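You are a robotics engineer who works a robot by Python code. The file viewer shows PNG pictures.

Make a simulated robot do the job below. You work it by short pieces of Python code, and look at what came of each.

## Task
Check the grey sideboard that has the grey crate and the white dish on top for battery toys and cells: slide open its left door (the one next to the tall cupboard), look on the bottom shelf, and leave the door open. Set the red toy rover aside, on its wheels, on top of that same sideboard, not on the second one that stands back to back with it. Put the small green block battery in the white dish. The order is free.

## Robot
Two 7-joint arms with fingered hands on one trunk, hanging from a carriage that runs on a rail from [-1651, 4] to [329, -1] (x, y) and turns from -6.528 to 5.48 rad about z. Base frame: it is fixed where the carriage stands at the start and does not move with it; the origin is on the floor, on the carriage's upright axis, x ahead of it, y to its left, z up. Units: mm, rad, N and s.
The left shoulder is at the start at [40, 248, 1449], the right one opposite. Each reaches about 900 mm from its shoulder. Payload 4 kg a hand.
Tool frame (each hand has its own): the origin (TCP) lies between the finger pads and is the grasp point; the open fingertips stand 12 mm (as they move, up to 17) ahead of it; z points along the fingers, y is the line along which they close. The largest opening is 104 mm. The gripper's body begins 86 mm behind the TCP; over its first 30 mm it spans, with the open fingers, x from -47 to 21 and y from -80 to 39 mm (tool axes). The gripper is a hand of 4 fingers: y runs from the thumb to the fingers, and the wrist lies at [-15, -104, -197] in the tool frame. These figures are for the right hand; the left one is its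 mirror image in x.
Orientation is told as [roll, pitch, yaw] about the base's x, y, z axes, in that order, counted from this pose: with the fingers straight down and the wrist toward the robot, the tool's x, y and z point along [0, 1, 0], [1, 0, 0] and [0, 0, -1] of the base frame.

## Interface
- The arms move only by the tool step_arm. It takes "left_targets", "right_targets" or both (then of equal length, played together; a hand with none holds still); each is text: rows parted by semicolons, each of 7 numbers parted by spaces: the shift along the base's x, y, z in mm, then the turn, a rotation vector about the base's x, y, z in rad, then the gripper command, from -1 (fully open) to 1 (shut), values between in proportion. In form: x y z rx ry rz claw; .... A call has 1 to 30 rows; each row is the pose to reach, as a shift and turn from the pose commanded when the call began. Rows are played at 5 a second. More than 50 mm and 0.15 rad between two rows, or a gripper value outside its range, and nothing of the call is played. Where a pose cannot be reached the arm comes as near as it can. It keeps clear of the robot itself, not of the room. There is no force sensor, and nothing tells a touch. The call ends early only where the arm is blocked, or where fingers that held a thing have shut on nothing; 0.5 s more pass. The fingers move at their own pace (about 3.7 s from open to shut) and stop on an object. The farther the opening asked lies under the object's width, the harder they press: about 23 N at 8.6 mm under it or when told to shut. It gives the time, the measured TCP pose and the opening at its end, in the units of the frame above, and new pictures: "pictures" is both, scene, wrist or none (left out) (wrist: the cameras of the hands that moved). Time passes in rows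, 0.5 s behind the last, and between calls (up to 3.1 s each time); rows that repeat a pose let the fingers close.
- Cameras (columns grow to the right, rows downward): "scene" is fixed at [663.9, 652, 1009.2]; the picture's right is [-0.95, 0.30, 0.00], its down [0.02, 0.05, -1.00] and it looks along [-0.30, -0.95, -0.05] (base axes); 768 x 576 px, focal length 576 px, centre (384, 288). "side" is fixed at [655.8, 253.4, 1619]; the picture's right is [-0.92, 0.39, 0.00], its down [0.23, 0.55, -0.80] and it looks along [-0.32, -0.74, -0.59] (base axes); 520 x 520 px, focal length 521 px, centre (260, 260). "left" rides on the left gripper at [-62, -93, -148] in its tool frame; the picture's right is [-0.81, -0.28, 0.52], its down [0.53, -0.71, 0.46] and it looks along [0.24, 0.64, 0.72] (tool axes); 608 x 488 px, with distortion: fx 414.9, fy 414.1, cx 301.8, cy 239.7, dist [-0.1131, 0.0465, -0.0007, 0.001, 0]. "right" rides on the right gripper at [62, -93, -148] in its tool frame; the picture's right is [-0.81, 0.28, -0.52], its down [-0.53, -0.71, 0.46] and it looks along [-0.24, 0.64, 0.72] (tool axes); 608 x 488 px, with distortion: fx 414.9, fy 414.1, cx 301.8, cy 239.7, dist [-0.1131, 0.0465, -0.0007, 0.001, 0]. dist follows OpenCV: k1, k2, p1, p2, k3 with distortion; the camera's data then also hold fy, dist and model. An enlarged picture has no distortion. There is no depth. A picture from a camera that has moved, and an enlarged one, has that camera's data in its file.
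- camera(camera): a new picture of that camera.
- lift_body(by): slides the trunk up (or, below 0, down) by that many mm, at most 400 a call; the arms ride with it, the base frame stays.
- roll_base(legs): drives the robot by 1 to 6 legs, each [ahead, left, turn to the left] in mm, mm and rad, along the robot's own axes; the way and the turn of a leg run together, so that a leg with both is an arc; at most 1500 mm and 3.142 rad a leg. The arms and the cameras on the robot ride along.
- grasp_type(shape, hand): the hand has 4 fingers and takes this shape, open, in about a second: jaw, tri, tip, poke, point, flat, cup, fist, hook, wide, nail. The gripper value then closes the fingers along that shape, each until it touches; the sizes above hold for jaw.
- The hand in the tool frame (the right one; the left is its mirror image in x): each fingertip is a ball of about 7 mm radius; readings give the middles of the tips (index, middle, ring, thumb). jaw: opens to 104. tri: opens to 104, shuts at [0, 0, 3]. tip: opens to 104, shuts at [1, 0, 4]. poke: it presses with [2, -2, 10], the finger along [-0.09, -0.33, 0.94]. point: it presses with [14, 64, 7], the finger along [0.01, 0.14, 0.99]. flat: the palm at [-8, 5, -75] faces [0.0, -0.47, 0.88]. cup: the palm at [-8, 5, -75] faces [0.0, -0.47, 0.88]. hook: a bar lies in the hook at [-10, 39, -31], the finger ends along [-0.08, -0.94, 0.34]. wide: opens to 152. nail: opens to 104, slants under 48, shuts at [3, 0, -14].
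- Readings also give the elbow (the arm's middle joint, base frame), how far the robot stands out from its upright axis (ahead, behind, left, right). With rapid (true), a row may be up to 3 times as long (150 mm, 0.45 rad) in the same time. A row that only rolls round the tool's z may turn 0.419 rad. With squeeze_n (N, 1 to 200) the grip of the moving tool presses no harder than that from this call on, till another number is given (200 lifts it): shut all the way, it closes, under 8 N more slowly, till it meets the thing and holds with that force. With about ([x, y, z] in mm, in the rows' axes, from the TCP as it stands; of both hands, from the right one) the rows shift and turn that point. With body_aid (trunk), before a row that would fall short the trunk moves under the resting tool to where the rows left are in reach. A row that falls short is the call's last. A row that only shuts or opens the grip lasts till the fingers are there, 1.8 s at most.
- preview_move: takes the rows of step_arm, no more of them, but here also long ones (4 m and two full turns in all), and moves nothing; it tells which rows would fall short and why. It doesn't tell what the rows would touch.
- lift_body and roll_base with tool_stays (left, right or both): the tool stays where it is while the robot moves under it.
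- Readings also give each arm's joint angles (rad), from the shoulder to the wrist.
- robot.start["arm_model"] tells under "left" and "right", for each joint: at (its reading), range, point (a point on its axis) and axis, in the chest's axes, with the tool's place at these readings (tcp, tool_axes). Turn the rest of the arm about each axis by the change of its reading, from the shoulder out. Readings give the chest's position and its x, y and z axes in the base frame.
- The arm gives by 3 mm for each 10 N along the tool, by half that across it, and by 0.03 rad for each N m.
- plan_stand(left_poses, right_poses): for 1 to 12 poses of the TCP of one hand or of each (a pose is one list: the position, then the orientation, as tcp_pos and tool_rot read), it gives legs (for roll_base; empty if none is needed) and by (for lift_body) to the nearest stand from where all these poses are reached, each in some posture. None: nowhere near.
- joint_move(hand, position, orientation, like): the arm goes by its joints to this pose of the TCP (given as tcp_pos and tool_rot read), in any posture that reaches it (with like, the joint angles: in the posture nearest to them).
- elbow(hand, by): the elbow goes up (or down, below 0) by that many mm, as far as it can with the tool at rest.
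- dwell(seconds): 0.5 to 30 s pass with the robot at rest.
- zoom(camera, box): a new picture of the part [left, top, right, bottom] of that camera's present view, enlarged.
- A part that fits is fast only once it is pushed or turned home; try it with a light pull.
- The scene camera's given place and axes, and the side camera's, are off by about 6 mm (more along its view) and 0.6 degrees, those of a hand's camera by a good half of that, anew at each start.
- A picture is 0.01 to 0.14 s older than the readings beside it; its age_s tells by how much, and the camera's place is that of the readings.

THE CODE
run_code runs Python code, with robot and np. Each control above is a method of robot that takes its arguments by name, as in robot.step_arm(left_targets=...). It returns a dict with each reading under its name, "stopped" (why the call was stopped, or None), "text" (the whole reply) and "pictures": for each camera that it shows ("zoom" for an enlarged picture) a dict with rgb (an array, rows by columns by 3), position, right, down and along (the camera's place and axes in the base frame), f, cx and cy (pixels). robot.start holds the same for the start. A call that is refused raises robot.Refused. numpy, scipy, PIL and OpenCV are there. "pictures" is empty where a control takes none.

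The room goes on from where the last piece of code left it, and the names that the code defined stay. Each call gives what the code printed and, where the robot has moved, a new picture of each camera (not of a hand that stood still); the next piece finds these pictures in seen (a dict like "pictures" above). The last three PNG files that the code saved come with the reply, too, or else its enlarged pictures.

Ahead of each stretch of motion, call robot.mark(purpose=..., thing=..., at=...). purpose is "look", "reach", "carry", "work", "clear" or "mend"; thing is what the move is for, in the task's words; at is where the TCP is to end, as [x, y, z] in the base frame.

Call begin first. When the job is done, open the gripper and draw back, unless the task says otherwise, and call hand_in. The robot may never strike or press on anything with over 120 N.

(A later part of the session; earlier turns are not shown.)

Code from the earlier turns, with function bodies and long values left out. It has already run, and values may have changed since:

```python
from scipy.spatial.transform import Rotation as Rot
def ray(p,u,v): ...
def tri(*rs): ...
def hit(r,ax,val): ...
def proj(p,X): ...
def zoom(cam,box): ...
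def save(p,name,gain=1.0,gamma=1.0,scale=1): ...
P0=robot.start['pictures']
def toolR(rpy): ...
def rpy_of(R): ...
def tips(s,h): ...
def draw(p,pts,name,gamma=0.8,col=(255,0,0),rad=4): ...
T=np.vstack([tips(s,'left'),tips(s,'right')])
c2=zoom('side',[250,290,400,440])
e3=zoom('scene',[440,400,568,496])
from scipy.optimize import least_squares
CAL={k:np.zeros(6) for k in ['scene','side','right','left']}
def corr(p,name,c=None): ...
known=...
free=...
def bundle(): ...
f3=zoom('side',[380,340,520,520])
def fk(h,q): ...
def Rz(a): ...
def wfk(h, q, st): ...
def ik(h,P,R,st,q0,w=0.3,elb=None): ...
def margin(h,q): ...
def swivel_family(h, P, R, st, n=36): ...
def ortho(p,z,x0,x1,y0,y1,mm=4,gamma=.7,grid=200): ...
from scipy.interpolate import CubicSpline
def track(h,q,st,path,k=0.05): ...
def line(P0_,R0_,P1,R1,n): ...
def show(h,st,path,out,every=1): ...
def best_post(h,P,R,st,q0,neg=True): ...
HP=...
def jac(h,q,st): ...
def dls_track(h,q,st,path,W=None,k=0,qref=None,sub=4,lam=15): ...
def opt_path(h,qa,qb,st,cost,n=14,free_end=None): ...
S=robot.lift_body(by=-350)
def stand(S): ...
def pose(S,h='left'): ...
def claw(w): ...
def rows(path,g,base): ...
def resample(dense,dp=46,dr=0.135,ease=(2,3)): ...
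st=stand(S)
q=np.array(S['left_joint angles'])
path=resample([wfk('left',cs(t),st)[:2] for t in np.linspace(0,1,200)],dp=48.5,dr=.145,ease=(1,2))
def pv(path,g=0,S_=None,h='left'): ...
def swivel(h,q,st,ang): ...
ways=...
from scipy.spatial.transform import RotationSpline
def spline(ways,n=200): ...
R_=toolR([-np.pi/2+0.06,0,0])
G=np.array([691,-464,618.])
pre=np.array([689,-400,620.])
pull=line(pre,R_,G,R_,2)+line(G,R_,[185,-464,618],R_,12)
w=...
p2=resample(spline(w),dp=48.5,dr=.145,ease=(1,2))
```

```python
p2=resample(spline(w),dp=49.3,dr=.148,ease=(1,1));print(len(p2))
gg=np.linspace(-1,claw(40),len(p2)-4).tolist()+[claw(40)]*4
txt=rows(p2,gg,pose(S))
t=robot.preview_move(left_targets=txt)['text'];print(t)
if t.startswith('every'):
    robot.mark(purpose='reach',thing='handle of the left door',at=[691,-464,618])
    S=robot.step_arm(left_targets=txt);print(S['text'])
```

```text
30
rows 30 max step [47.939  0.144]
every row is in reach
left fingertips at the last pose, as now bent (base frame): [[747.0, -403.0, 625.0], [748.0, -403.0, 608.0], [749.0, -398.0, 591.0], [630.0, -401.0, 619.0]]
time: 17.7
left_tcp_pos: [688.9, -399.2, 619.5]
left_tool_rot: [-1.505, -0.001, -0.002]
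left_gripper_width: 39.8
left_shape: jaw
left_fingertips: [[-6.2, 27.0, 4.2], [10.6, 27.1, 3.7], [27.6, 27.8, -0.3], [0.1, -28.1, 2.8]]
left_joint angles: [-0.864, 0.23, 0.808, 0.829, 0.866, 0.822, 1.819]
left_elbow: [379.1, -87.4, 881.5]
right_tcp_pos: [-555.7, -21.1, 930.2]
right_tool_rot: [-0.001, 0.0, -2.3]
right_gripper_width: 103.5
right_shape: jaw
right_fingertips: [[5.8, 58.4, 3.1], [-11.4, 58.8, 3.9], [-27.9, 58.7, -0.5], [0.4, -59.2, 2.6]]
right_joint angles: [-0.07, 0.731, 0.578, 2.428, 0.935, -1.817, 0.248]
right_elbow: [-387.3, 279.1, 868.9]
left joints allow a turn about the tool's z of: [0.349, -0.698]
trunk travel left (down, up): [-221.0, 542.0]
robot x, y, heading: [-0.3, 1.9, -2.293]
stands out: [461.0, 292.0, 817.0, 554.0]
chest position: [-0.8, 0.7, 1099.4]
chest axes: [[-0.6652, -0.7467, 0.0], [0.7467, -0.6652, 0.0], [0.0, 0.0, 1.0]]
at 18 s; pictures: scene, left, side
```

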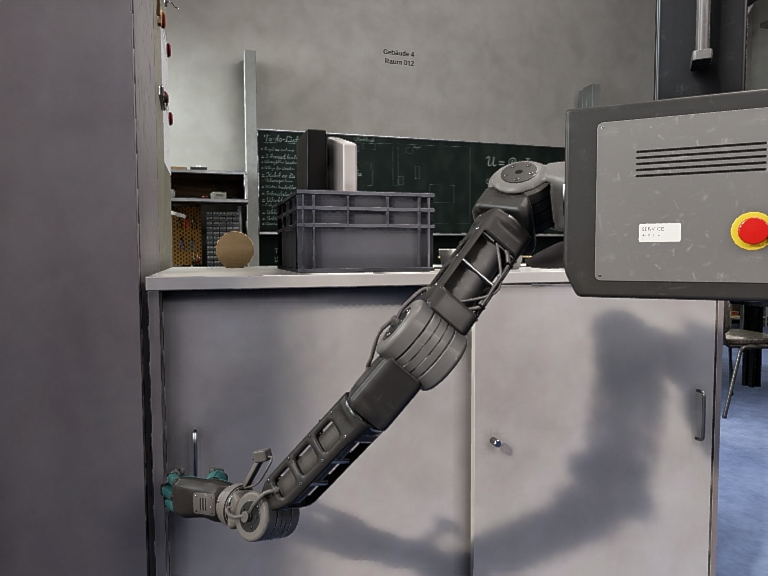

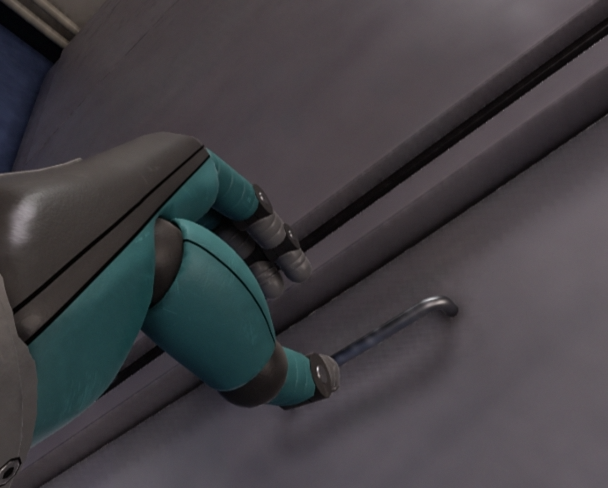

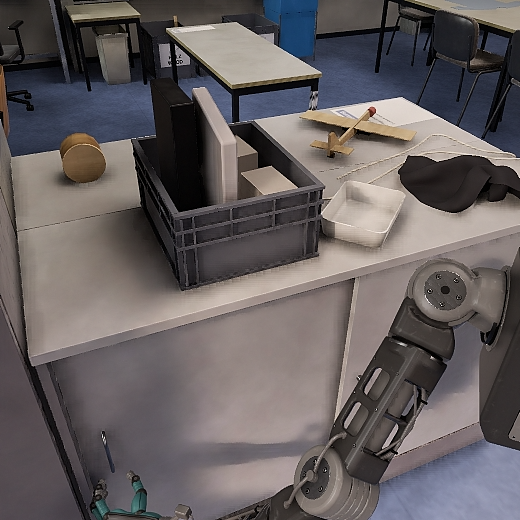

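```python
P2=dict(seen);T2=tips(S,'left')
h1=zoom('left',[240,200,480,420])
hp=np.array([[691,-464,z] for z in(600,620,640,660,672)]+[[691,-485,680]])
draw(corr(h1,'left'),np.vstack([T2,hp]),'a.png',gamma=.6)
draw(h1,np.vstack([T2,hp]),'b.png',gamma=.6)
h2=zoom('side',[70,420,170,520]);draw(corr(h2,'side'),np.vstack([T2,hp]),'c.png',gamma=.6)
print(pv(pull))
```

```text
every row is in reach
at 18 s; pictures: scene, side, a.png, b.png, c.png
```

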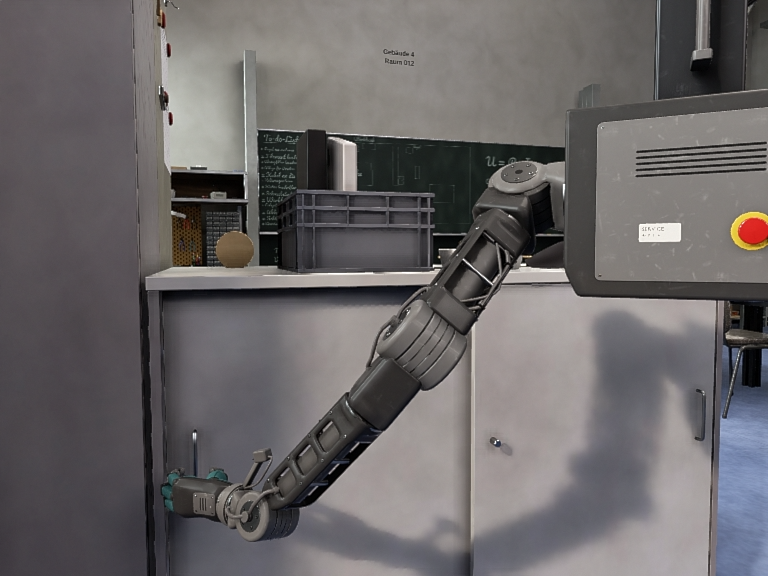

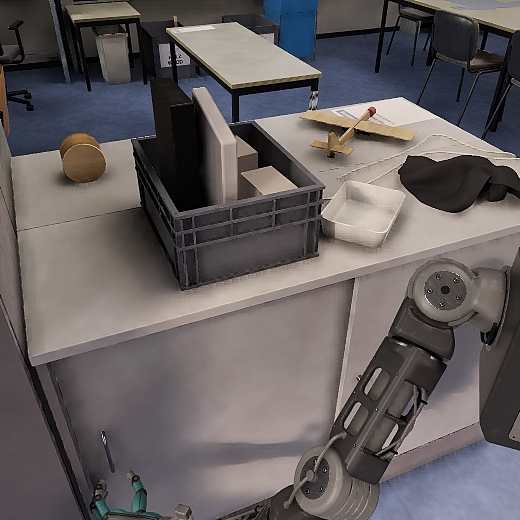

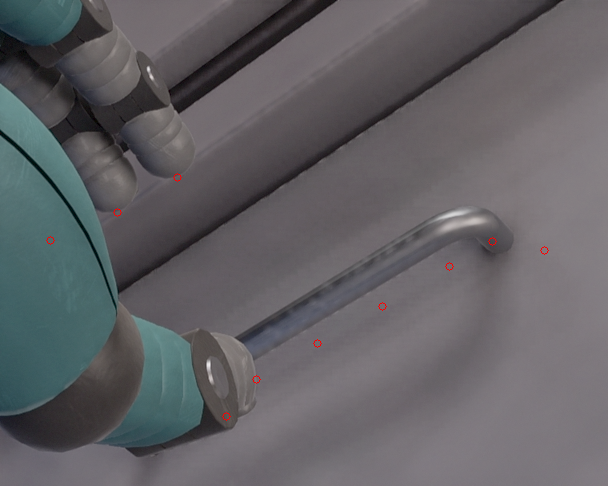

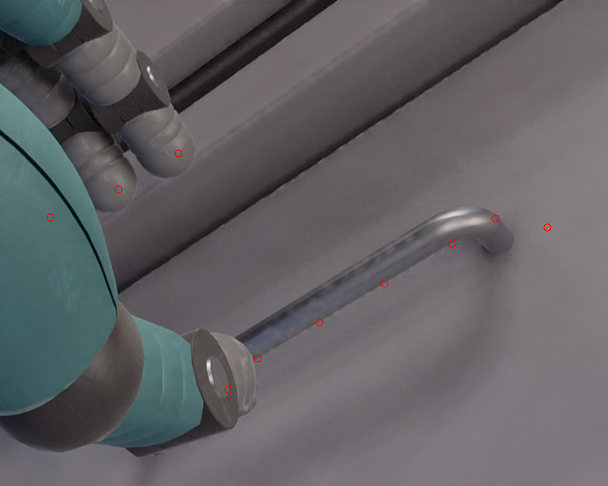

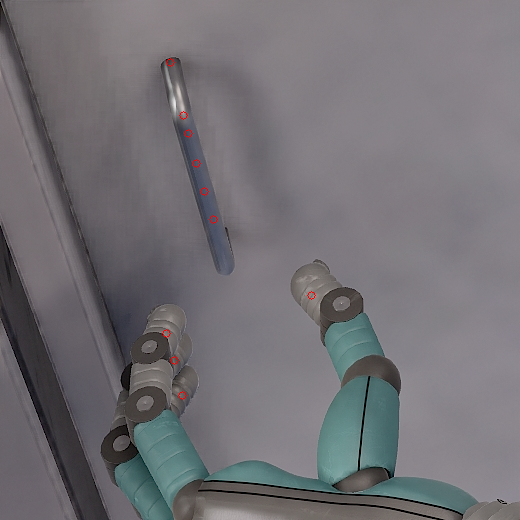

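```python
known+=[('side',h2,(311,284),T2[3]),('side',h2,(167,322),T2[0]),('left',h1,(165,148),T2[0]),('left',h1,(109,184),T2[1]),('left',h1,(220,383),T2[3]),
 ('left',P0['left'],(282,224),T[0]),('left',P0['left'],(257,241),T[1]),('left',P0['left'],(348,456),T[3]),
 ('right',P0['right'],(324,219),T[4]),('right',P0['right'],(347,236),T[5]),('right',P0['right'],(259,447),T[7])]
free['htopbase'].append(('left',h1,(497,240)));free['htop'].append(('left',h1,(455,222)))
import inspect
def bundle(verbose=True):
    names=list(CAL);fk_=list(free)
    x0=np.r_[np.concatenate([CAL[n] for n in names]),np.concatenate([tri(*[ray(p,*uv) for n,p,uv in free[k]])[0] for k in fk_])]
    def res(x,show=False):
        cs={n:x[6*i:6*i+6] for i,n in enumerate(names)};out=[];ks=[]
        for n in names:
            k=1 if n in('scene','side') else .55
            out+=list(cs[n]/(k*np.array([4,4,7,.007,.007,.007])))
        for n,p,uv,X in known:
            o,d=ray(corr(p,n,cs[n]),*uv);e=np.cross(X-o,d);out+=list(e/(1.5 if n in('scene','side') else .6));ks.append((n,float(np.linalg.norm(e).round(1))))
        if show:print(ks)
        for j,k in enumerate(fk_):
            X=x[24+3*j:27+3*j];es=[]
            for n,p,uv in free[k]:
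                o,d=ray(corr(p,n,cs[n]),*uv);e=np.cross(X-o,d);out+=list(e/1.2);es.append(float(np.linalg.norm(e).round(1)))
            if show:print(k,X.round(1),es)
        PP={k:x[24+3*j:27+3*j] for j,k in enumerate(fk_)}
        out+=[PP['cflt'][2]-PP['cfrt'][2],PP['cflb'][2]-PP['cfrb'][2],PP['htop'][0]-PP['hbot'][0],PP['htop'][1]-PP['hbot'][1],PP['corner'][2]-PP['rcorner'][2]]
        return np.array(out)
    sol=least_squares(res,x0,x_scale=np.r_[np.tile([1,1,1,.001,.001,.001],4),np.ones(3*len(fk_))])
    for i,n in enumerate(names):CAL[n]=sol.x[6*i:6*i+6];print(n,CAL[n].round(4))
    res(sol.x,verbose)
bundle();SC=corr(P0['scene'],'scene');SD=corr(P0['side'],'side')
H1=corr(h1,'left')
print([hit(ray(H1,*uv),0,691.5) for uv in[(270,333),(340,292),(410,250)]])
```

```text
scene [  1.0444   1.4362 -12.3999  -0.0046  -0.009    0.0039]
side [-0.9102 -0.2754 -1.1042 -0.0018  0.0051 -0.004 ]
right [-1.5598  0.2996 -2.6502 -0.0033 -0.0062 -0.0062]
left [ 2.1353  2.7435 -0.3028  0.0111  0.0049 -0.0031]
[('scene', 1.2), ('scene', 0.4), ('scene', 1.5), ('scene', 6.6), ('side', 0.4), ('side', 1.1), ('side', 0.8), ('side', 1.1), ('side', 0.5), ('side', 0.4), ('left', 0.7), ('left', 1.3), ('left', 1.6), ('left', 1.0), ('left', 1.5), ('left', 0.7), ('right', 0.2), ('right', 1.0), ('right', 1.0)]
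corner [ 770.2 -449.7  968.5] [0.3, 0.6, 0.7]
cornerb [ 770.4 -448.9  945.6] [0.4, 1.0, 0.8]
cflt [ 487.8 -511.9 1139.9] [0.3, 0.3]
cfrt [ 188.3 -508.9 1139.8] [0.3, 0.3]
cflb [ 487.  -512.1  972.5] [0.4, 0.4]
cfrb [ 187.5 -510.4  972.5] [0.3, 0.2]
lock [  73.2 -430.4  599.9] [0.1, 0.1]
htop [ 693.2 -467.1  668.2] [3.5, 0.4, 1.6, 2.8]
hbot [ 693.4 -467.8  553.7] [0.8, 0.8, 0.9]
htopbase [ 693.8 -487.8  669.8] [0.3, 1.0, 1.0, 0.5]
rcorner [-563.5 -443.4  968.5] [1.7, 1.5, 0.4]
rcornerb [-563.4 -443.2  945.2] [2.4, 2.2, 0.5]
[array([ 691.5, -460.2,  611.1]), array([ 691.5, -460.7,  632.7]), array([ 691.5, -460.7,  653.6])]
at 18 s; pictures: none, as the robot has not moved
```

```python
G=np.array([693,-465,616.]);b=pose(S)
ap=[(b[0]+(G-b[0])*t,R_) for t in(.3,.6,.82,.95,1)]+[(G,R_)]
robot.mark(purpose='reach',thing='handle of the left door',at=G.tolist())
S=robot.step_arm(left_targets=rows(ap,[claw(36),claw(32),claw(28),claw(24),claw(24),1],b));print(S['text'])
```

```text
rows 6 max step [19.806  0.006]
time: 20.6
left_tcp_pos: [693.1, -469.4, 614.8]
left_tool_rot: [-1.512, 0.0, -0.003]
left_gripper_width: 0.7
left_shape: jaw
left_fingertips: [[-13.9, 4.1, 3.3], [12.5, 6.7, 3.5], [26.4, 8.2, 0.2], [-1.3, -8.4, 2.8]]
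left_joint angles: [-0.75, 0.353, 0.806, 0.712, 0.866, 0.775, 1.796]
left_elbow: [381.1, -145.4, 870.6]
right_tcp_pos: [-555.8, -20.6, 930.0]
right_tool_rot: [0.001, 0.0, -2.3]
right_gripper_width: 103.5
right_shape: jaw
right_fingertips: [[5.8, 58.4, 3.1], [-11.4, 58.8, 3.9], [-27.9, 58.7, -0.5], [0.4, -59.2, 2.6]]
right_joint angles: [-0.07, 0.731, 0.578, 2.428, 0.935, -1.819, 0.248]
right_elbow: [-389.6, 280.5, 865.7]
left joints allow a turn about the tool's z of: [0.175, -0.873]
trunk travel left (down, up): [-221.0, 542.0]
robot x, y, heading: [-0.3, 1.9, -2.293]
stands out: [462.0, 243.0, 853.0, 553.0]
chest position: [0.2, -0.9, 1098.8]
chest axes: [[-0.6653, -0.7465, 0.0004], [0.7465, -0.6653, 0.0008], [-0.0003, 0.0008, 1.0]]
at 21 s; pictures: scene, left, side
```

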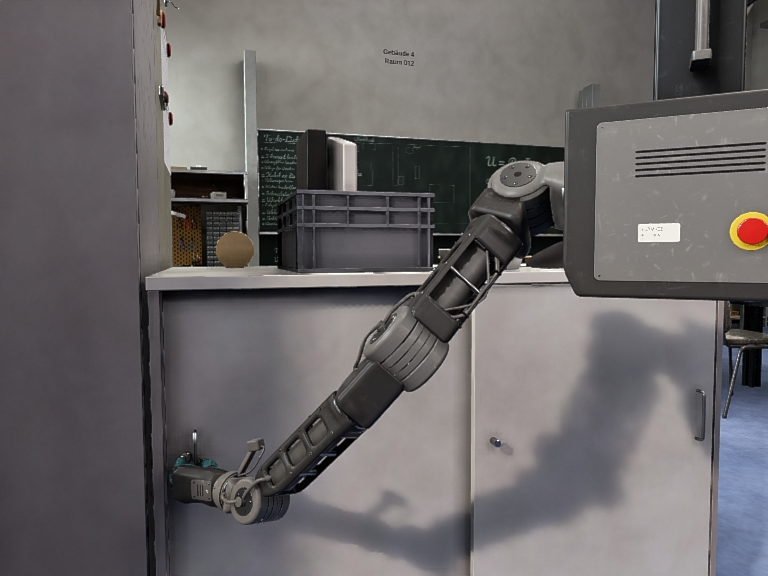

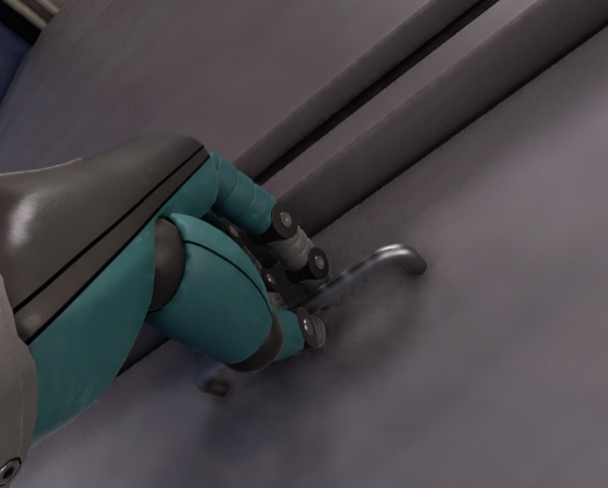

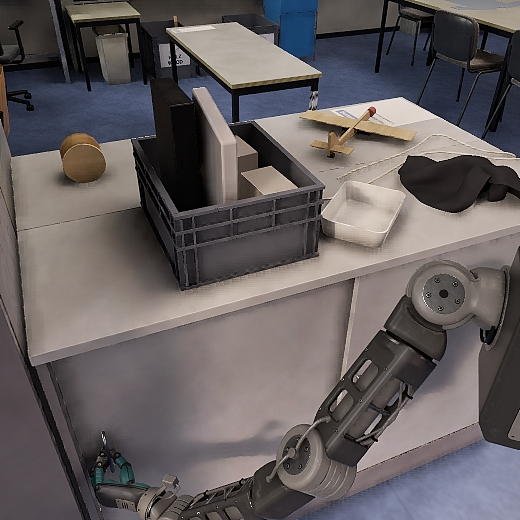

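```python
h3=zoom('left',[240,200,440,380]);save(h3,'a.png',gamma=.55)
h4=zoom('side',[70,415,160,505]);save(h4,'b.png',gamma=.55)
print([hit(ray(corr(seen['left'],'left'),*uv),0,693.5) for uv in[(345,282),(370,264),(417,267),(222,388)]])
```

```text
[array([ 693.5, -466.8,  642.5]), array([ 693.5, -465.8,  655.6]), array([ 693.5, -487.9,  668.9]), array([ 693.5, -487.4,  551.7])]
at 21 s; pictures: a.png, b.png
```

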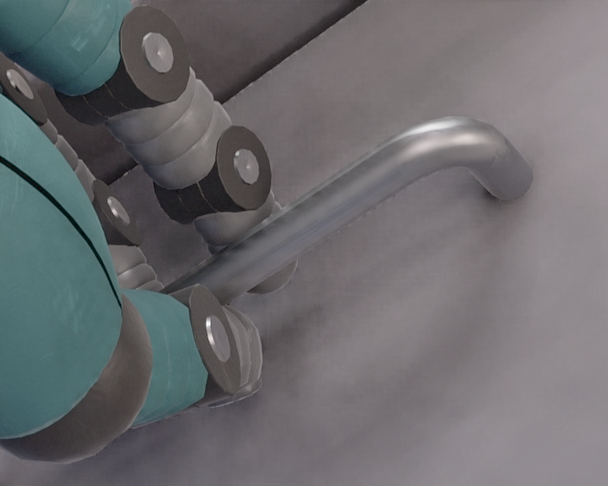

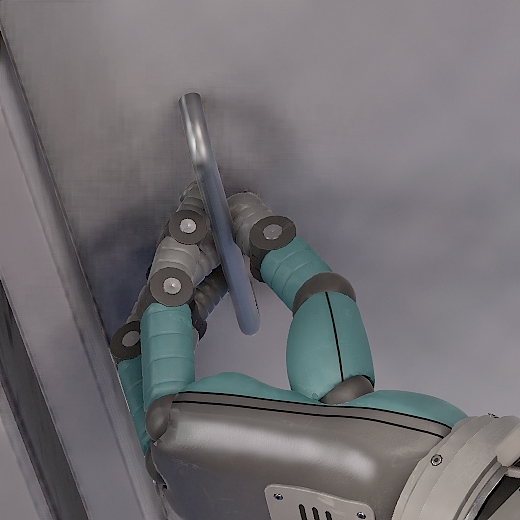

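```python
print('right door edge',hit(ray(corr(e3,'scene'),207,300),1,-450),hit(ray(corr(c2,'side'),327,300),1,-450))
steps=np.array([3,7,13,19]+[24.5]*15+[20,16,12,10,10,9,8,7,6,4,2]);steps=steps*510/steps.sum();dx=-np.cumsum(steps)
txt='; '.join('%.1f %.1f -0.5 0 0 0 1'%(d,-2.5+1.5*(-d/510)) for d in dx)
t=robot.preview_move(left_targets=txt)['text'];print(t)
if t.startswith('every'):
    robot.mark(purpose='work',thing='left door of the grey sideboard',at=[183,-467,615])
    S=robot.step_arm(left_targets=txt);print(S['stopped']);print(S['text'])
```

```text
right door edge [ 119.  -450.   584.4] [ 121.1 -450.   626.5]
every row is in reach
left fingertips at the last pose, as now bent (base frame): [[188.0, -470.0, 629.0], [190.0, -468.0, 603.0], [191.0, -465.0, 587.0], [176.0, -469.0, 616.0]]
None
time: 27.1
left_tcp_pos: [186.4, -473.8, 617.3]
left_tool_rot: [-1.523, -0.007, -0.001]
left_gripper_width: 0.0
left_shape: jaw
left_fingertips: [[-1.4, 6.0, 2.6], [10.5, 3.1, 1.8], [25.6, 7.3, -1.1], [-1.0, -2.4, 0.6]]
left_joint angles: [-0.621, 0.227, -0.213, 1.66, 1.705, 1.613, 0.532]
left_elbow: [316.2, -116.9, 824.1]
right_tcp_pos: [-555.1, -23.2, 929.8]
right_tool_rot: [0.001, 0.0, -2.3]
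right_gripper_width: 103.5
right_shape: jaw
right_fingertips: [[5.8, 58.4, 3.1], [-11.4, 58.8, 3.9], [-27.9, 58.7, -0.5], [0.4, -59.2, 2.6]]
right_joint angles: [-0.07, 0.731, 0.578, 2.428, 0.935, -1.817, 0.248]
right_elbow: [-389.8, 280.2, 865.5]
left joints allow a turn about the tool's z of: [3.84, -3.84]
trunk travel left (down, up): [-221.0, 542.0]
robot x, y, heading: [-0.3, 1.9, -2.293]
stands out: [462.0, 198.0, 474.0, 552.0]
chest position: [1.3, -1.5, 1098.3]
chest axes: [[-0.6651, -0.7467, 0.0004], [0.7467, -0.6651, 0.0018], [-0.0011, 0.0015, 1.0]]
at 27 s; pictures: scene, left, side
```

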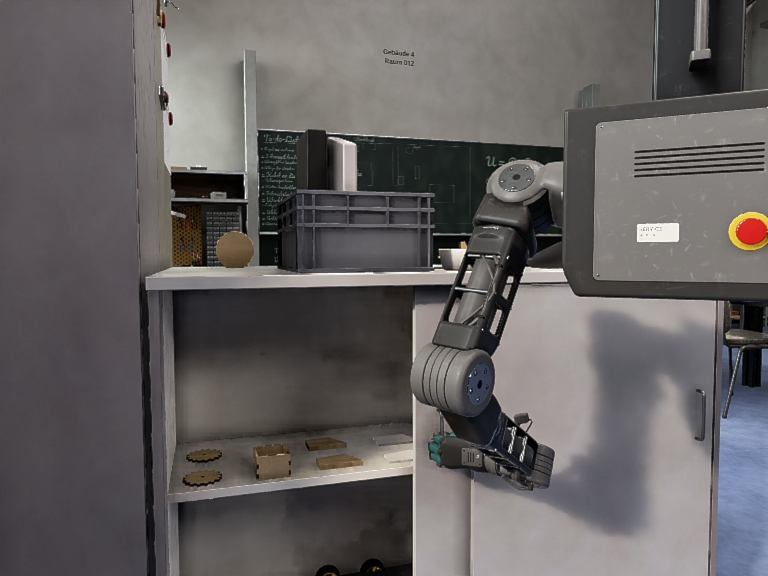

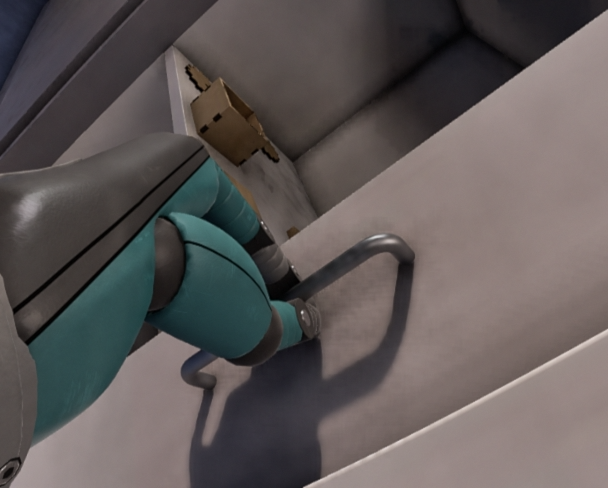

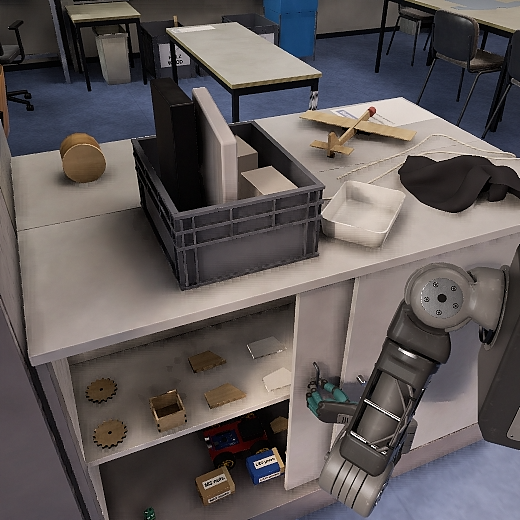

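```python
P3=dict(seen)
k1=zoom('side',[180,400,300,520]);save(k1,'a.png',gamma=.5,scale=2)
k2=zoom('side',[110,434,196,520]);save(k2,'b.png',gamma=.5,scale=2)
k3=zoom('scene',[295,480,423,576]);save(k3,'c.png',gamma=.5)
```

```text
at 27 s; pictures: a.png, b.png, c.png
```

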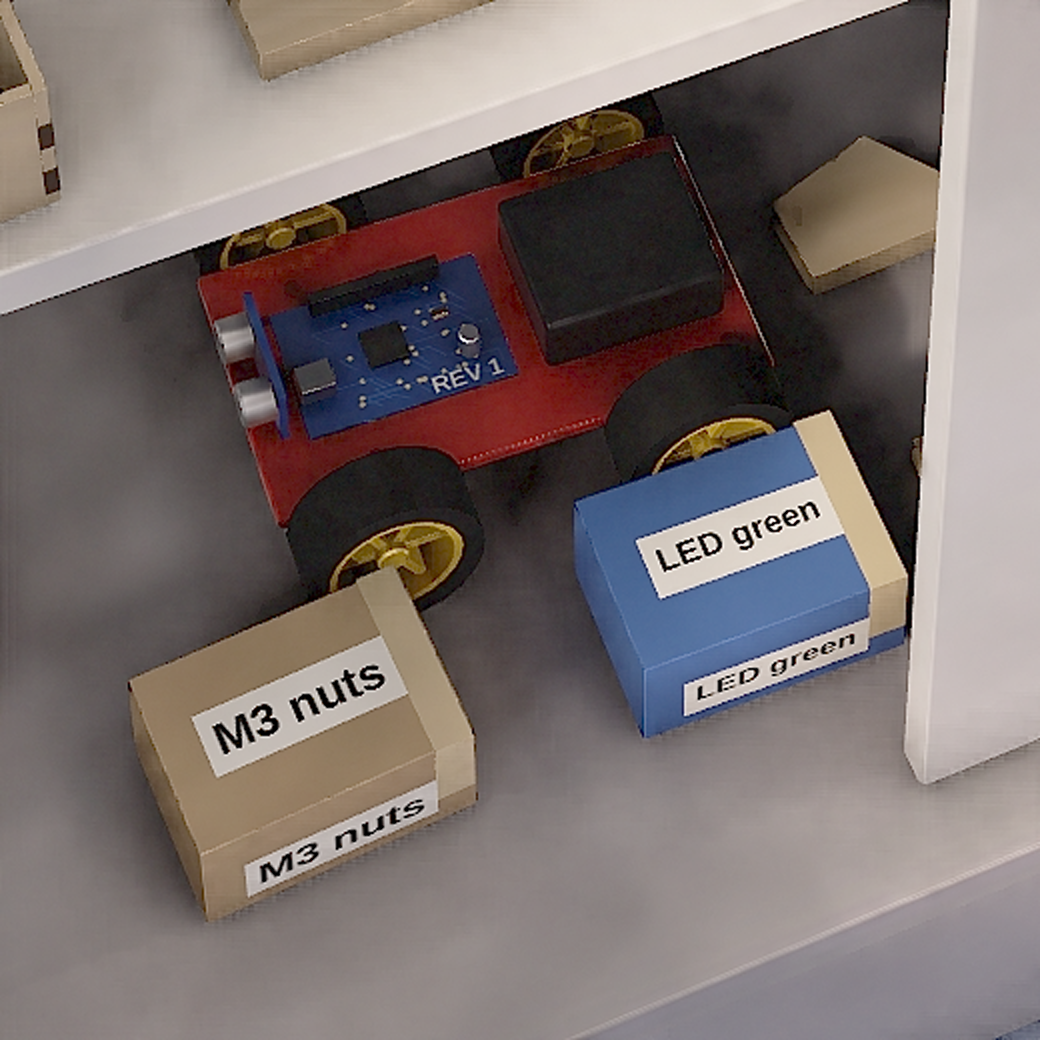

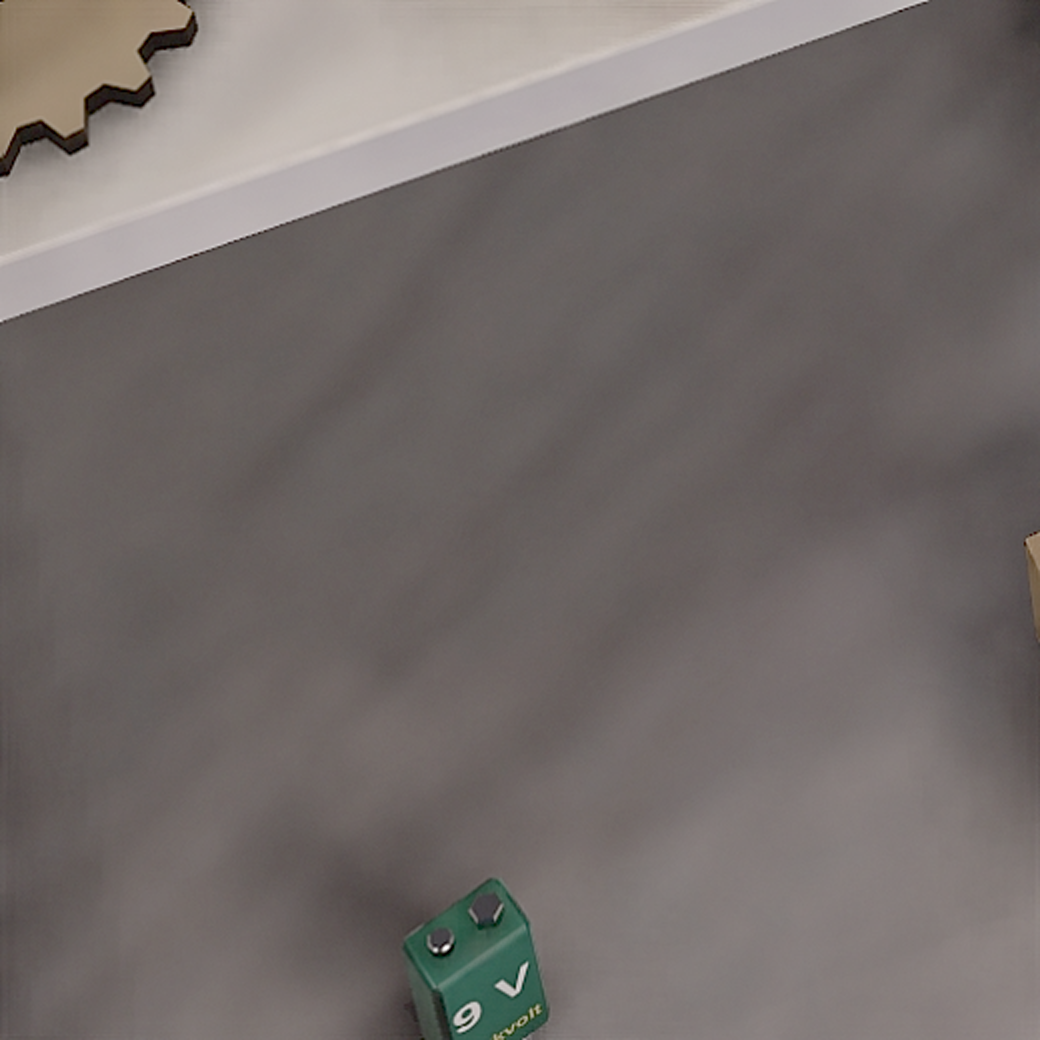

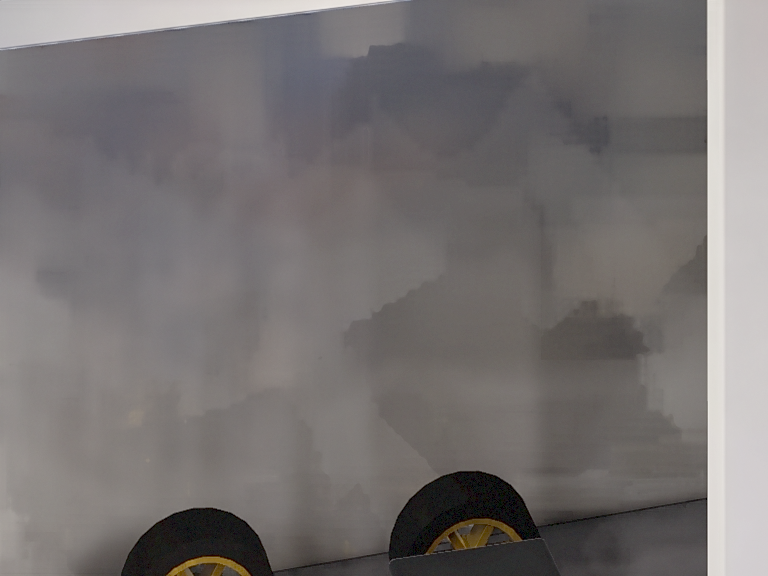

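```python
K1=corr(k1,'side');K2=corr(k2,'side');K3=corr(k3,'scene')
def k1r(u,v):return ray(K1,u/2,v/2)
print('door bottom corner',hit(k1r(925,785),1,-486),'plinth edge',hit(k1r(800,945),1,-450))
print('floor',[hit(ray(corr(f3,'side'),*uv),2,0) for uv in [(0,463),(430,279)]])
print('mid shelf left corner top',tri(ray(SC,168,495),ray(SD,87,463),ray(corr(P3['left'],'left'),171,45)))
print('mid shelf edge',hit(k1r(0,275),1,-510),hit(k1r(0,316),1,-510),hit(ray(K3,0,50),1,-510))
print('batt box far corners',tri(k1r(499,203),ray(K3,390,559)),tri(k1r(674,150),ray(K3,541,538)))
print('back wall floor',hit(ray(K3,650,508),2,145))
for zs_ in(145,):
  print('M3 box',[hit(k1r(*uv),2,zs_) for uv in[(208,921),(478,798)]],'LED',[hit(k1r(*uv),2,zs_) for uv in[(645,738),(906,640)]])
  print('M3 top',hit(k1r(203,854),1,hit(k1r(208,921),2,zs_)[1]),'LED top',hit(k1r(645,668),1,hit(k1r(645,738),2,zs_)[1]))
  print('boxes back',[hit(k1r(*uv),2,zs_+48) for uv in[(128,680),(393,566),(574,503),(830,410)]])
  print('hubs',[hit(k1r(*uv),2,zs_+33) for uv in[(393,561),(281,238),(581,143)]])
  print('plate',[hit(k1r(*uv),2,zs_+45) for uv in[(198,279),(676,134),(775,365),(277,522)]])
  print('black box top',[hit(k1r(*uv),2,zs_+65) for uv in[(499,203),(674,150),(724,274),(546,332)]])
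  print('battery top',[hit(ray(K2,u/2,v/2),2,zs_+46) for u,v in[(403,940),(495,877),(530,922),(438,990)]])
```

```text
door bottom corner [ 240.8 -486.   129.7] plinth edge [ 304.8 -450.   132.7]
floor [array([  60.8, -453.5,    0. ]), array([-552.3, -449.4,   -0. ])]
mid shelf left corner top (array([ 746.4, -522.8,  536.8]), [1.1, 1.1, 0.1])
mid shelf edge [ 528.4 -510.   550.3] [ 530.  -510.   532.4] [ 499.5 -510.   524. ]
batt box far corners (array([ 306.1, -722.1,  193.7]), [0.2, 0.2]) (array([ 238.2, -718.5,  193.5]), [1.6, 1.6])
back wall floor [ 158.6 -809.9  145. ]
M3 box [array([ 486.6, -529.4,  145. ]), array([ 387.9, -534.3,  145. ])] LED [array([ 326.9, -531.9,  145. ]), array([ 227.9, -529.6,  145. ])]
M3 top [ 485.8 -529.4  186.8] LED top [ 326.9 -531.9  188.8]
boxes back [array([ 490.6, -594.2,  193. ]), array([ 393.4, -598.8,  193. ]), array([ 326.7, -596.6,  193. ]), array([ 228.6, -595. ,  193. ])]
hubs [array([ 390. , -609.5,  178. ]), array([ 382.6, -750.3,  178. ]), array([ 263.5, -745.7,  178. ])]
plate [array([ 418.7, -737.2,  190. ]), array([ 232.1, -727.1,  190. ]), array([ 238.4, -621.2,  190. ]), array([ 424.4, -632.3,  190. ])]
black box top [array([ 309.9, -710.9,  210. ]), array([ 241.5, -707.1,  210. ]), array([ 245.8, -650.6,  210. ]), array([ 314.3, -653.5,  210. ])]
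battery top [array([ 652.1, -556.4,  191. ]), array([ 629.1, -562.7,  191. ]), array([ 624.2, -549.1,  191. ]), array([ 647.4, -541.8,  191. ])]
at 27 s; pictures: none, as the robot has not moved
```

```python
zs_=130
print('M3 box',[hit(k1r(*uv),2,zs_) for uv in[(208,921),(478,798)]],'LED',[hit(k1r(*uv),2,zs_) for uv in[(645,738),(906,640)]])
print('M3 top',hit(k1r(203,854),1,hit(k1r(208,921),2,zs_)[1]),'LED top',hit(k1r(645,668),1,hit(k1r(645,738),2,zs_)[1]))
print('boxes back',[hit(k1r(*uv),2,zs_+44) for uv in[(128,680),(393,566),(574,503),(830,410)]])
print('hubs',[hit(k1r(*uv),2,zs_+33) for uv in[(393,561),(281,238),(581,143)]])
print('plate',[hit(k1r(*uv),2,zs_+42) for uv in[(198,279),(676,134),(775,365),(277,522)]])
bt=np.array([hit(ray(K2,u/2,v/2),2,zs_+46) for u,v in[(403,940),(495,877),(530,922),(438,990)]]);print(bt,bt.mean(0))
print('black box',hit(k1r(546,332),2,193.6),hit(k1r(549,366),1,hit(k1r(546,332),2,193.6)[1]))
def segdist_edge(a,b):
    # distance from a limb's axis to the middle shelf's lower front edge (a line along x), and to the door's edge
    t=np.linspace(0,1,30)[:,None];P=a+(b-a)*t
    d1=np.hypot(np.maximum(P[:,1]+523,0),np.maximum(np.maximum(519-P[:,2],P[:,2]-537),0)).min()
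    d2=np.hypot(np.maximum(P[:,0]-243,0),np.maximum(np.maximum(P[:,1]+486,-504-P[:,1]),0)).min()
    return round(d1),round(d2)
for cx in(180,240,300):
  st2=(cx,0,-2.2985,878)
  for nm,P,R in[('batt',[636,-565,162],toolR([0,0,-np.pi/2+.28])),('rover',[315,-692,165],toolR([0,0,-np.pi/2-.05])),('rover up',[400,-660,240],toolR([0,0,-np.pi/2-.05])),('rover out',[440,-330,240],toolR([0,0,-np.pi/2-.05]))]:
    qq,e=best_post('left',np.array(P,float),R,st2,np.array([.2,.3,.3,.8,0,-.3,0]));pts=wfk('left',qq,st2)[2]
    print(cx,nm,qq.round(2),round(e,1),'elb',pts[3].round(),'clear',segdist_edge(pts[4],pts[5]))
```

```text
M3 box [array([ 484.9, -537.4,  130. ]), array([ 385.2, -542.3,  130. ])] LED [array([ 323.5, -539.9,  130. ]), array([ 223.5, -537.5,  130. ])]
M3 top [ 484.  -537.4  172.1] LED top [ 323.5 -539.9  174.2]
boxes back [array([ 488.4, -605.5,  174. ]), array([ 389.9, -610.1,  174. ]), array([ 322.3, -608. ,  174. ]), array([ 222.9, -606.3,  174. ])]
hubs [array([ 387.2, -618.5,  163. ]), array([ 379.8, -760.7,  163. ]), array([ 259.4, -756.1,  163. ])]
plate [array([ 415.7, -749.6,  172. ]), array([ 226.7, -739.4,  172. ]), array([ 233.1, -632.3,  172. ]), array([ 421.4, -643.5,  172. ])]
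[[ 652.  -564.9  176. ]
 [ 628.8 -571.3  176. ]
 [ 623.9 -557.5  176. ]
 [ 647.3 -550.1  176. ]] [ 638.   -560.95  176.  ]
black box [ 310.3 -664.   193.6] [ 309.4 -664.   172.4]
180 batt [-0.23  0.29  1.05  0.79  0.88 -0.38 -0.66] 0.0 elb [ 464. -234.  580.] clear (164, 334)
180 rover [ 0.1   0.58 -0.31  0.78  0.05 -0.36  1.05] 0.0 elb [ 428. -350.  605.] clear (70, 120)
180 rover up [-0.29  0.39  0.4   1.3   0.3  -0.58  0.31] 0.0 elb [ 479. -242.  587.] clear (64, 185)
180 rover out [-1.08  0.02  0.28  1.84 -0.42 -0.26  1.01] 0.0 elb [533.  -2. 700.] clear (308, 338)
240 batt [-0.34  0.25  0.78  0.99  0.52 -0.33 -0.02] 0.0 elb [ 529. -200.  579.] clear (167, 370)
240 rover [ 0.2   0.51 -0.39  0.75 -0.05 -0.42  1.15] 0.0 elb [ 454. -357.  600.] clear (69, 123)
240 rover up [-0.17  0.93 -0.45  1.33  0.08 -0.57  1.43] 0.0 elb [ 593. -357.  672.] clear (28, 185)
240 rover out [-0.46  1.1  -1.07  1.89 -0.64 -1.15  2.42] 0.0 elb [ 647. -332.  717.] clear (231, 339)
300 batt [-0.41  0.28  0.52  1.12  0.07 -0.36  0.66] 0.0 elb [ 602. -190.  585.] clear (166, 379)
300 rover [ 0.32  0.44 -0.51  0.65 -0.12 -0.46  1.26] 0.0 elb [ 472. -369.  602.] clear (64, 124)
300 rover up [-0.09  0.79 -0.4   1.32  0.05 -0.68  1.3 ] 0.0 elb [ 620. -347.  639.] clear (38, 185)
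300 rover out [-0.45  0.97 -0.97  1.91 -0.59 -1.19  2.23] 0.0 elb [ 696. -309.  686.] clear (240, 339)
at 27 s; pictures: none, as the robot has not moved
```

```python
L3=corr(P3['left'],'left');print('handle',[hit(ray(L3,*uv),1,-466.5) for uv in[(320,278),(350,259)]],hit(ray(L3,406,257),1,-487.5))
st=stand(S);q=np.array(S['left_joint angles'])
cmd=(np.array([183,-466,615.5]),R_)
Rb=toolR([0,0,-np.pi/2+.28])
w=[cmd,(np.array([184,-425,614.]),R_),(np.array([210,-375,585.]),toolR([-1.2,0,-.25])),(np.array([300,-365,505.]),toolR([0,-.12,-np.pi/2+.1]))]
p3=resample(spline(w),dp=35,dr=.135,ease=(2,2));print(len(p3))
o=dls_track('left',q,st,p3);show('left',st,p3,o,2)
print([int((p+HP*[1,.65,1]@R.T)[:,1].min()) for p,R in p3])
print(pv(p3))
st2=(200,0,st[2],878)
pe=p3[-1][0]+[200,0,-221]
nx=line(pe,p3[-1][1],[635,-548,225],Rb,6)+line([635,-548,225],Rb,[638,-561,162],Rb,2)
show('left',st2,nx,dls_track('left',o[-1][0],st2,nx),2)
```

```text
handle [array([ 192.7, -466.5,  636.5]), array([ 192.2, -466.5,  651.8])] [ 191.6 -487.5  669.7]
19
1 [ 183. -432.  615.] [-0.68  0.19 -0.26  1.69  1.66  1.66  0.56] e 0.1 m 0.35 elb [ 319. -100.  831.] wr [  78. -235.  611.]
3 [ 198. -387.  598.] [-0.85  0.25 -0.31  1.78  1.7   1.57  0.54] e 0.0 m 0.3 elb [359. -82. 867.] wr [ 119. -179.  627.]
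5 [ 214. -372.  580.] [-0.98  0.38 -0.32  1.87  1.8   1.42  0.45] e 0.2 m 0.17 elb [400. -93. 904.] wr [ 168. -163.  647.]
7 [ 231. -362.  563.] [-1.07  0.5  -0.31  1.91  1.88  1.3   0.33] e 0.1 m 0.08 elb [ 430. -115.  934.] wr [ 211. -161.  661.]
9 [ 247. -357.  549.] [-1.13  0.61 -0.3   1.92  1.94  1.22  0.17] e 0.1 m 0.02 elb [ 448. -142.  956.] wr [ 244. -168.  669.]
11 [ 261. -355.  536.] [-1.15  0.73 -0.31  1.92  2.01  1.18 -0.  ] e 0.1 m 0.0 elb [ 459. -175.  970.] wr [ 268. -179.  674.]
13 [ 274. -357.  525.] [-1.15  0.85 -0.35  1.92  2.09  1.16 -0.18] e 0.1 m 0.0 elb [ 464. -211.  982.] wr [ 285. -194.  678.]
15 [ 287. -361.  515.] [-1.15  0.95 -0.36  1.92  2.18  1.12 -0.39] e 0.1 m 0.0 elb [ 465. -242.  992.] wr [ 296. -213.  683.]
17 [ 298. -364.  507.] [-1.14  1.04 -0.37  1.93  2.29  1.08 -0.58] e 0.1 m 0.01 elb [ 462. -270. 1000.] wr [ 302. -232.  687.]
18 [ 300. -365.  505.] [-1.14  1.06 -0.38  1.93  2.31  1.07 -0.62] e 0.0 m 0.02 elb [ 461. -275. 1001.] wr [ 302. -237.  688.]
[-467, -444, -417, -408, -405, -404, -403, -403, -404, -405, -406, -407, -409, -411, -412, -414, -415, -416, -416]
every row is in reach
1 [ 545. -426.  264.] [-1.11  1.14 -0.31  1.77  2.43  0.88 -0.52] e 0.0 m 0.04 elb [ 653. -301.  787.] wr [ 541. -305.  453.]
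3 [ 590. -487.  245.] [-1.01  1.16 -0.3   1.56  2.52  0.66 -0.48] e 0.0 m 0.14 elb [ 646. -314.  779.] wr [ 581. -374.  438.]
5 [ 635. -548.  225.] [-0.8   1.12 -0.35  1.27  2.6   0.41 -0.53] e 0.0 m 0.26 elb [ 632. -321.  753.] wr [ 621. -443.  422.]
7 [ 638. -561.  162.] [-0.49  0.87 -0.37  0.88  2.37  0.22 -0.57] e 0.1 m 0.49 elb [ 590. -297.  672.] wr [ 624. -456.  359.]
at 27 s; pictures: scene, side
```

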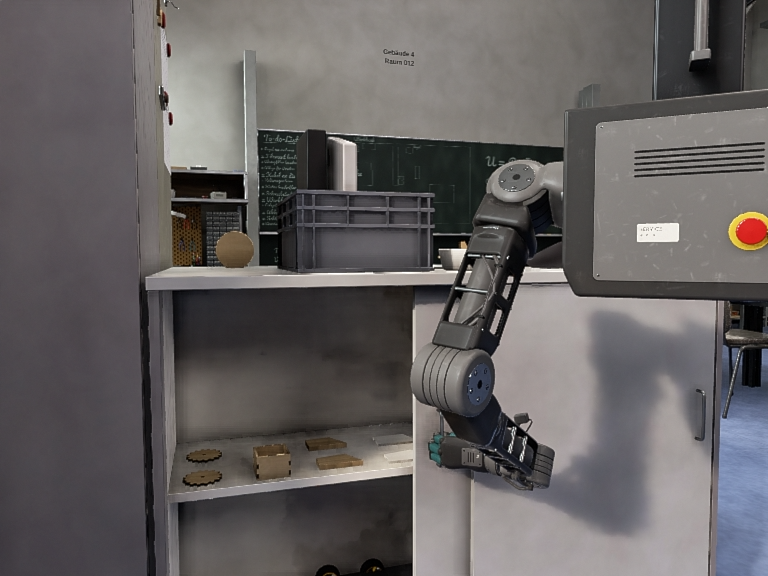

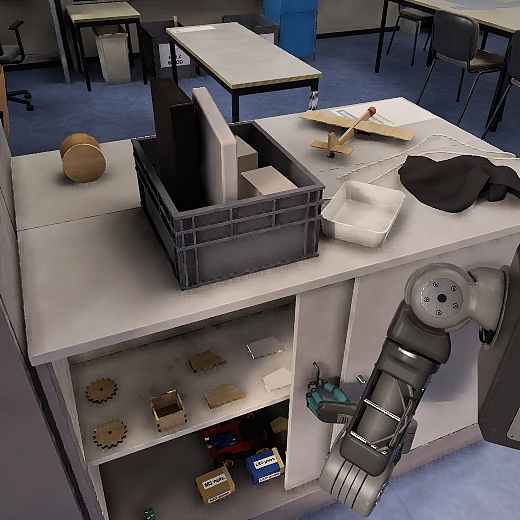

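```python
ret=np.array([196,-385,612.])
qr=dls_track('left',q,st,line(cmd[0],R_,ret,R_,4))[-1][0];print(qr.round(2))
for P,rp in[([300,-365,490],[0,0,-np.pi/2+.1]),([330,-375,470],[0,0,-np.pi/2+.2])]:
  P=np.array(P,float);R=toolR(rp)
  qg,e=ik('left',P,R,st,np.array([-.8,.15,.55,1.6,0,-.35,.7]),w=3);qg=dls_track('left',qg,st,[(P,R)])[0][0];print(qg.round(2),e)
  for t in np.linspace(0,1,9):
        p,Rq,pts,_=wfk('left',qr+(qg-qr)*t,st);print('      ',round(t,1),p.round(),'hand ymin',(p+HP*[1,.65,1]@Rq.T)[:,1].min().round(),'elb',pts[3].round(),'wr',pts[5].round())
  pe=P+[200,0,-221]
  nx=line(pe,R,[635,-548,225],Rb,6)+line([635,-548,225],Rb,[638,-561,162],Rb,2)
  show('left',st2,nx,dls_track('left',qg,st2,nx),2)
```

```text
[-0.76  0.17 -0.3   1.69  1.62  1.7   0.63]
[-1.06 -0.05  0.45  1.91 -0.03 -0.35  0.68] 0.01959195047187858
       0.0 [ 196. -385.  612.] hand ymin -397.0 elb [329. -77. 846.] wr [  91. -187.  609.]
       0.1 [ 164. -419.  626.] hand ymin -442.0 elb [330. -66. 853.] wr [ 110. -203.  613.]
       0.2 [ 131. -440.  634.] hand ymin -472.0 elb [332. -55. 860.] wr [ 131. -217.  618.]
       0.4 [ 104. -447.  630.] hand ymin -487.0 elb [333. -44. 868.] wr [ 156. -229.  625.]
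       0.5 [  91. -442.  609.] hand ymin -487.0 elb [334. -34. 876.] wr [ 183. -239.  633.]
       0.6 [ 101. -430.  575.] hand ymin -478.0 elb [336. -23. 885.] wr [ 211. -248.  643.]
       0.8 [ 139. -412.  535.] hand ymin -462.0 elb [336. -13. 895.] wr [ 242. -254.  655.]
       0.9 [ 207. -391.  502.] hand ymin -441.0 elb [337.  -3. 905.] wr [ 273. -258.  670.]
       1.0 [ 300. -365.  490.] hand ymin -415.0 elb [337.   7. 916.] wr [ 305. -260.  687.]
1 [ 545. -426.  254.] [-0.97  0.13  0.51  1.75  0.09 -0.38  0.73] e 0.0 m 0.19 elb [566. -47. 674.] wr [ 543. -320.  452.]
3 [ 590. -487.  240.] [-0.87  0.31  0.52  1.54  0.21 -0.37  0.75] e 0.0 m 0.28 elb [ 586. -109.  661.] wr [ 582. -382.  437.]
5 [ 635. -548.  225.] [-0.75  0.5   0.47  1.27  0.35 -0.32  0.76] e 0.0 m 0.4 elb [ 596. -180.  655.] wr [ 621. -443.  422.]
7 [ 638. -561.  162.] [-0.51  0.56  0.29  0.88  0.4  -0.13  0.72] e 0.0 m 0.64 elb [ 563. -235.  627.] wr [ 624. -456.  359.]
[-0.99 -0.05  0.51  1.81 -0.01 -0.35  0.71] 0.01510370190629312
       0.0 [ 196. -385.  612.] hand ymin -397.0 elb [329. -77. 846.] wr [  91. -187.  609.]
       0.1 [ 167. -423.  624.] hand ymin -445.0 elb [329. -68. 851.] wr [ 111. -206.  610.]
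       0.2 [ 137. -446.  629.] hand ymin -478.0 elb [329. -59. 856.] wr [ 134. -223.  612.]
       0.4 [ 114. -457.  621.] hand ymin -496.0 elb [330. -49. 862.] wr [ 161. -238.  616.]
       0.5 [ 106. -456.  597.] hand ymin -500.0 elb [330. -40. 868.] wr [ 190. -250.  621.]
       0.6 [ 120. -446.  560.] hand ymin -495.0 elb [330. -31. 875.] wr [ 221. -259.  629.]
       0.8 [ 162. -429.  518.] hand ymin -480.0 elb [330. -22. 882.] wr [ 255. -266.  639.]
       0.9 [ 234. -406.  483.] hand ymin -458.0 elb [331. -12. 890.] wr [ 289. -269.  652.]
       1.0 [ 330. -375.  470.] hand ymin -427.0 elb [330.  -3. 899.] wr [ 324. -270.  667.]
1 [ 565. -433.  241.] [-0.92  0.13  0.54  1.67  0.1  -0.37  0.74] e 0.1 m 0.23 elb [560. -55. 663.] wr [ 556. -327.  438.]
3 [ 600. -490.  233.] [-0.84  0.31  0.53  1.49  0.21 -0.37  0.76] e 0.1 m 0.31 elb [ 583. -114.  655.] wr [ 588. -385.  430.]
5 [ 635. -548.  225.] [-0.75  0.5   0.47  1.27  0.35 -0.32  0.76] e 0.2 m 0.4 elb [ 596. -179.  655.] wr [ 621. -443.  422.]
7 [ 638. -561.  162.] [-0.51  0.56  0.29  0.88  0.4  -0.13  0.72] e 0.0 m 0.64 elb [ 563. -235.  627.] wr [ 624. -456.  359.]
at 27 s; pictures: none, as the robot has not moved
```

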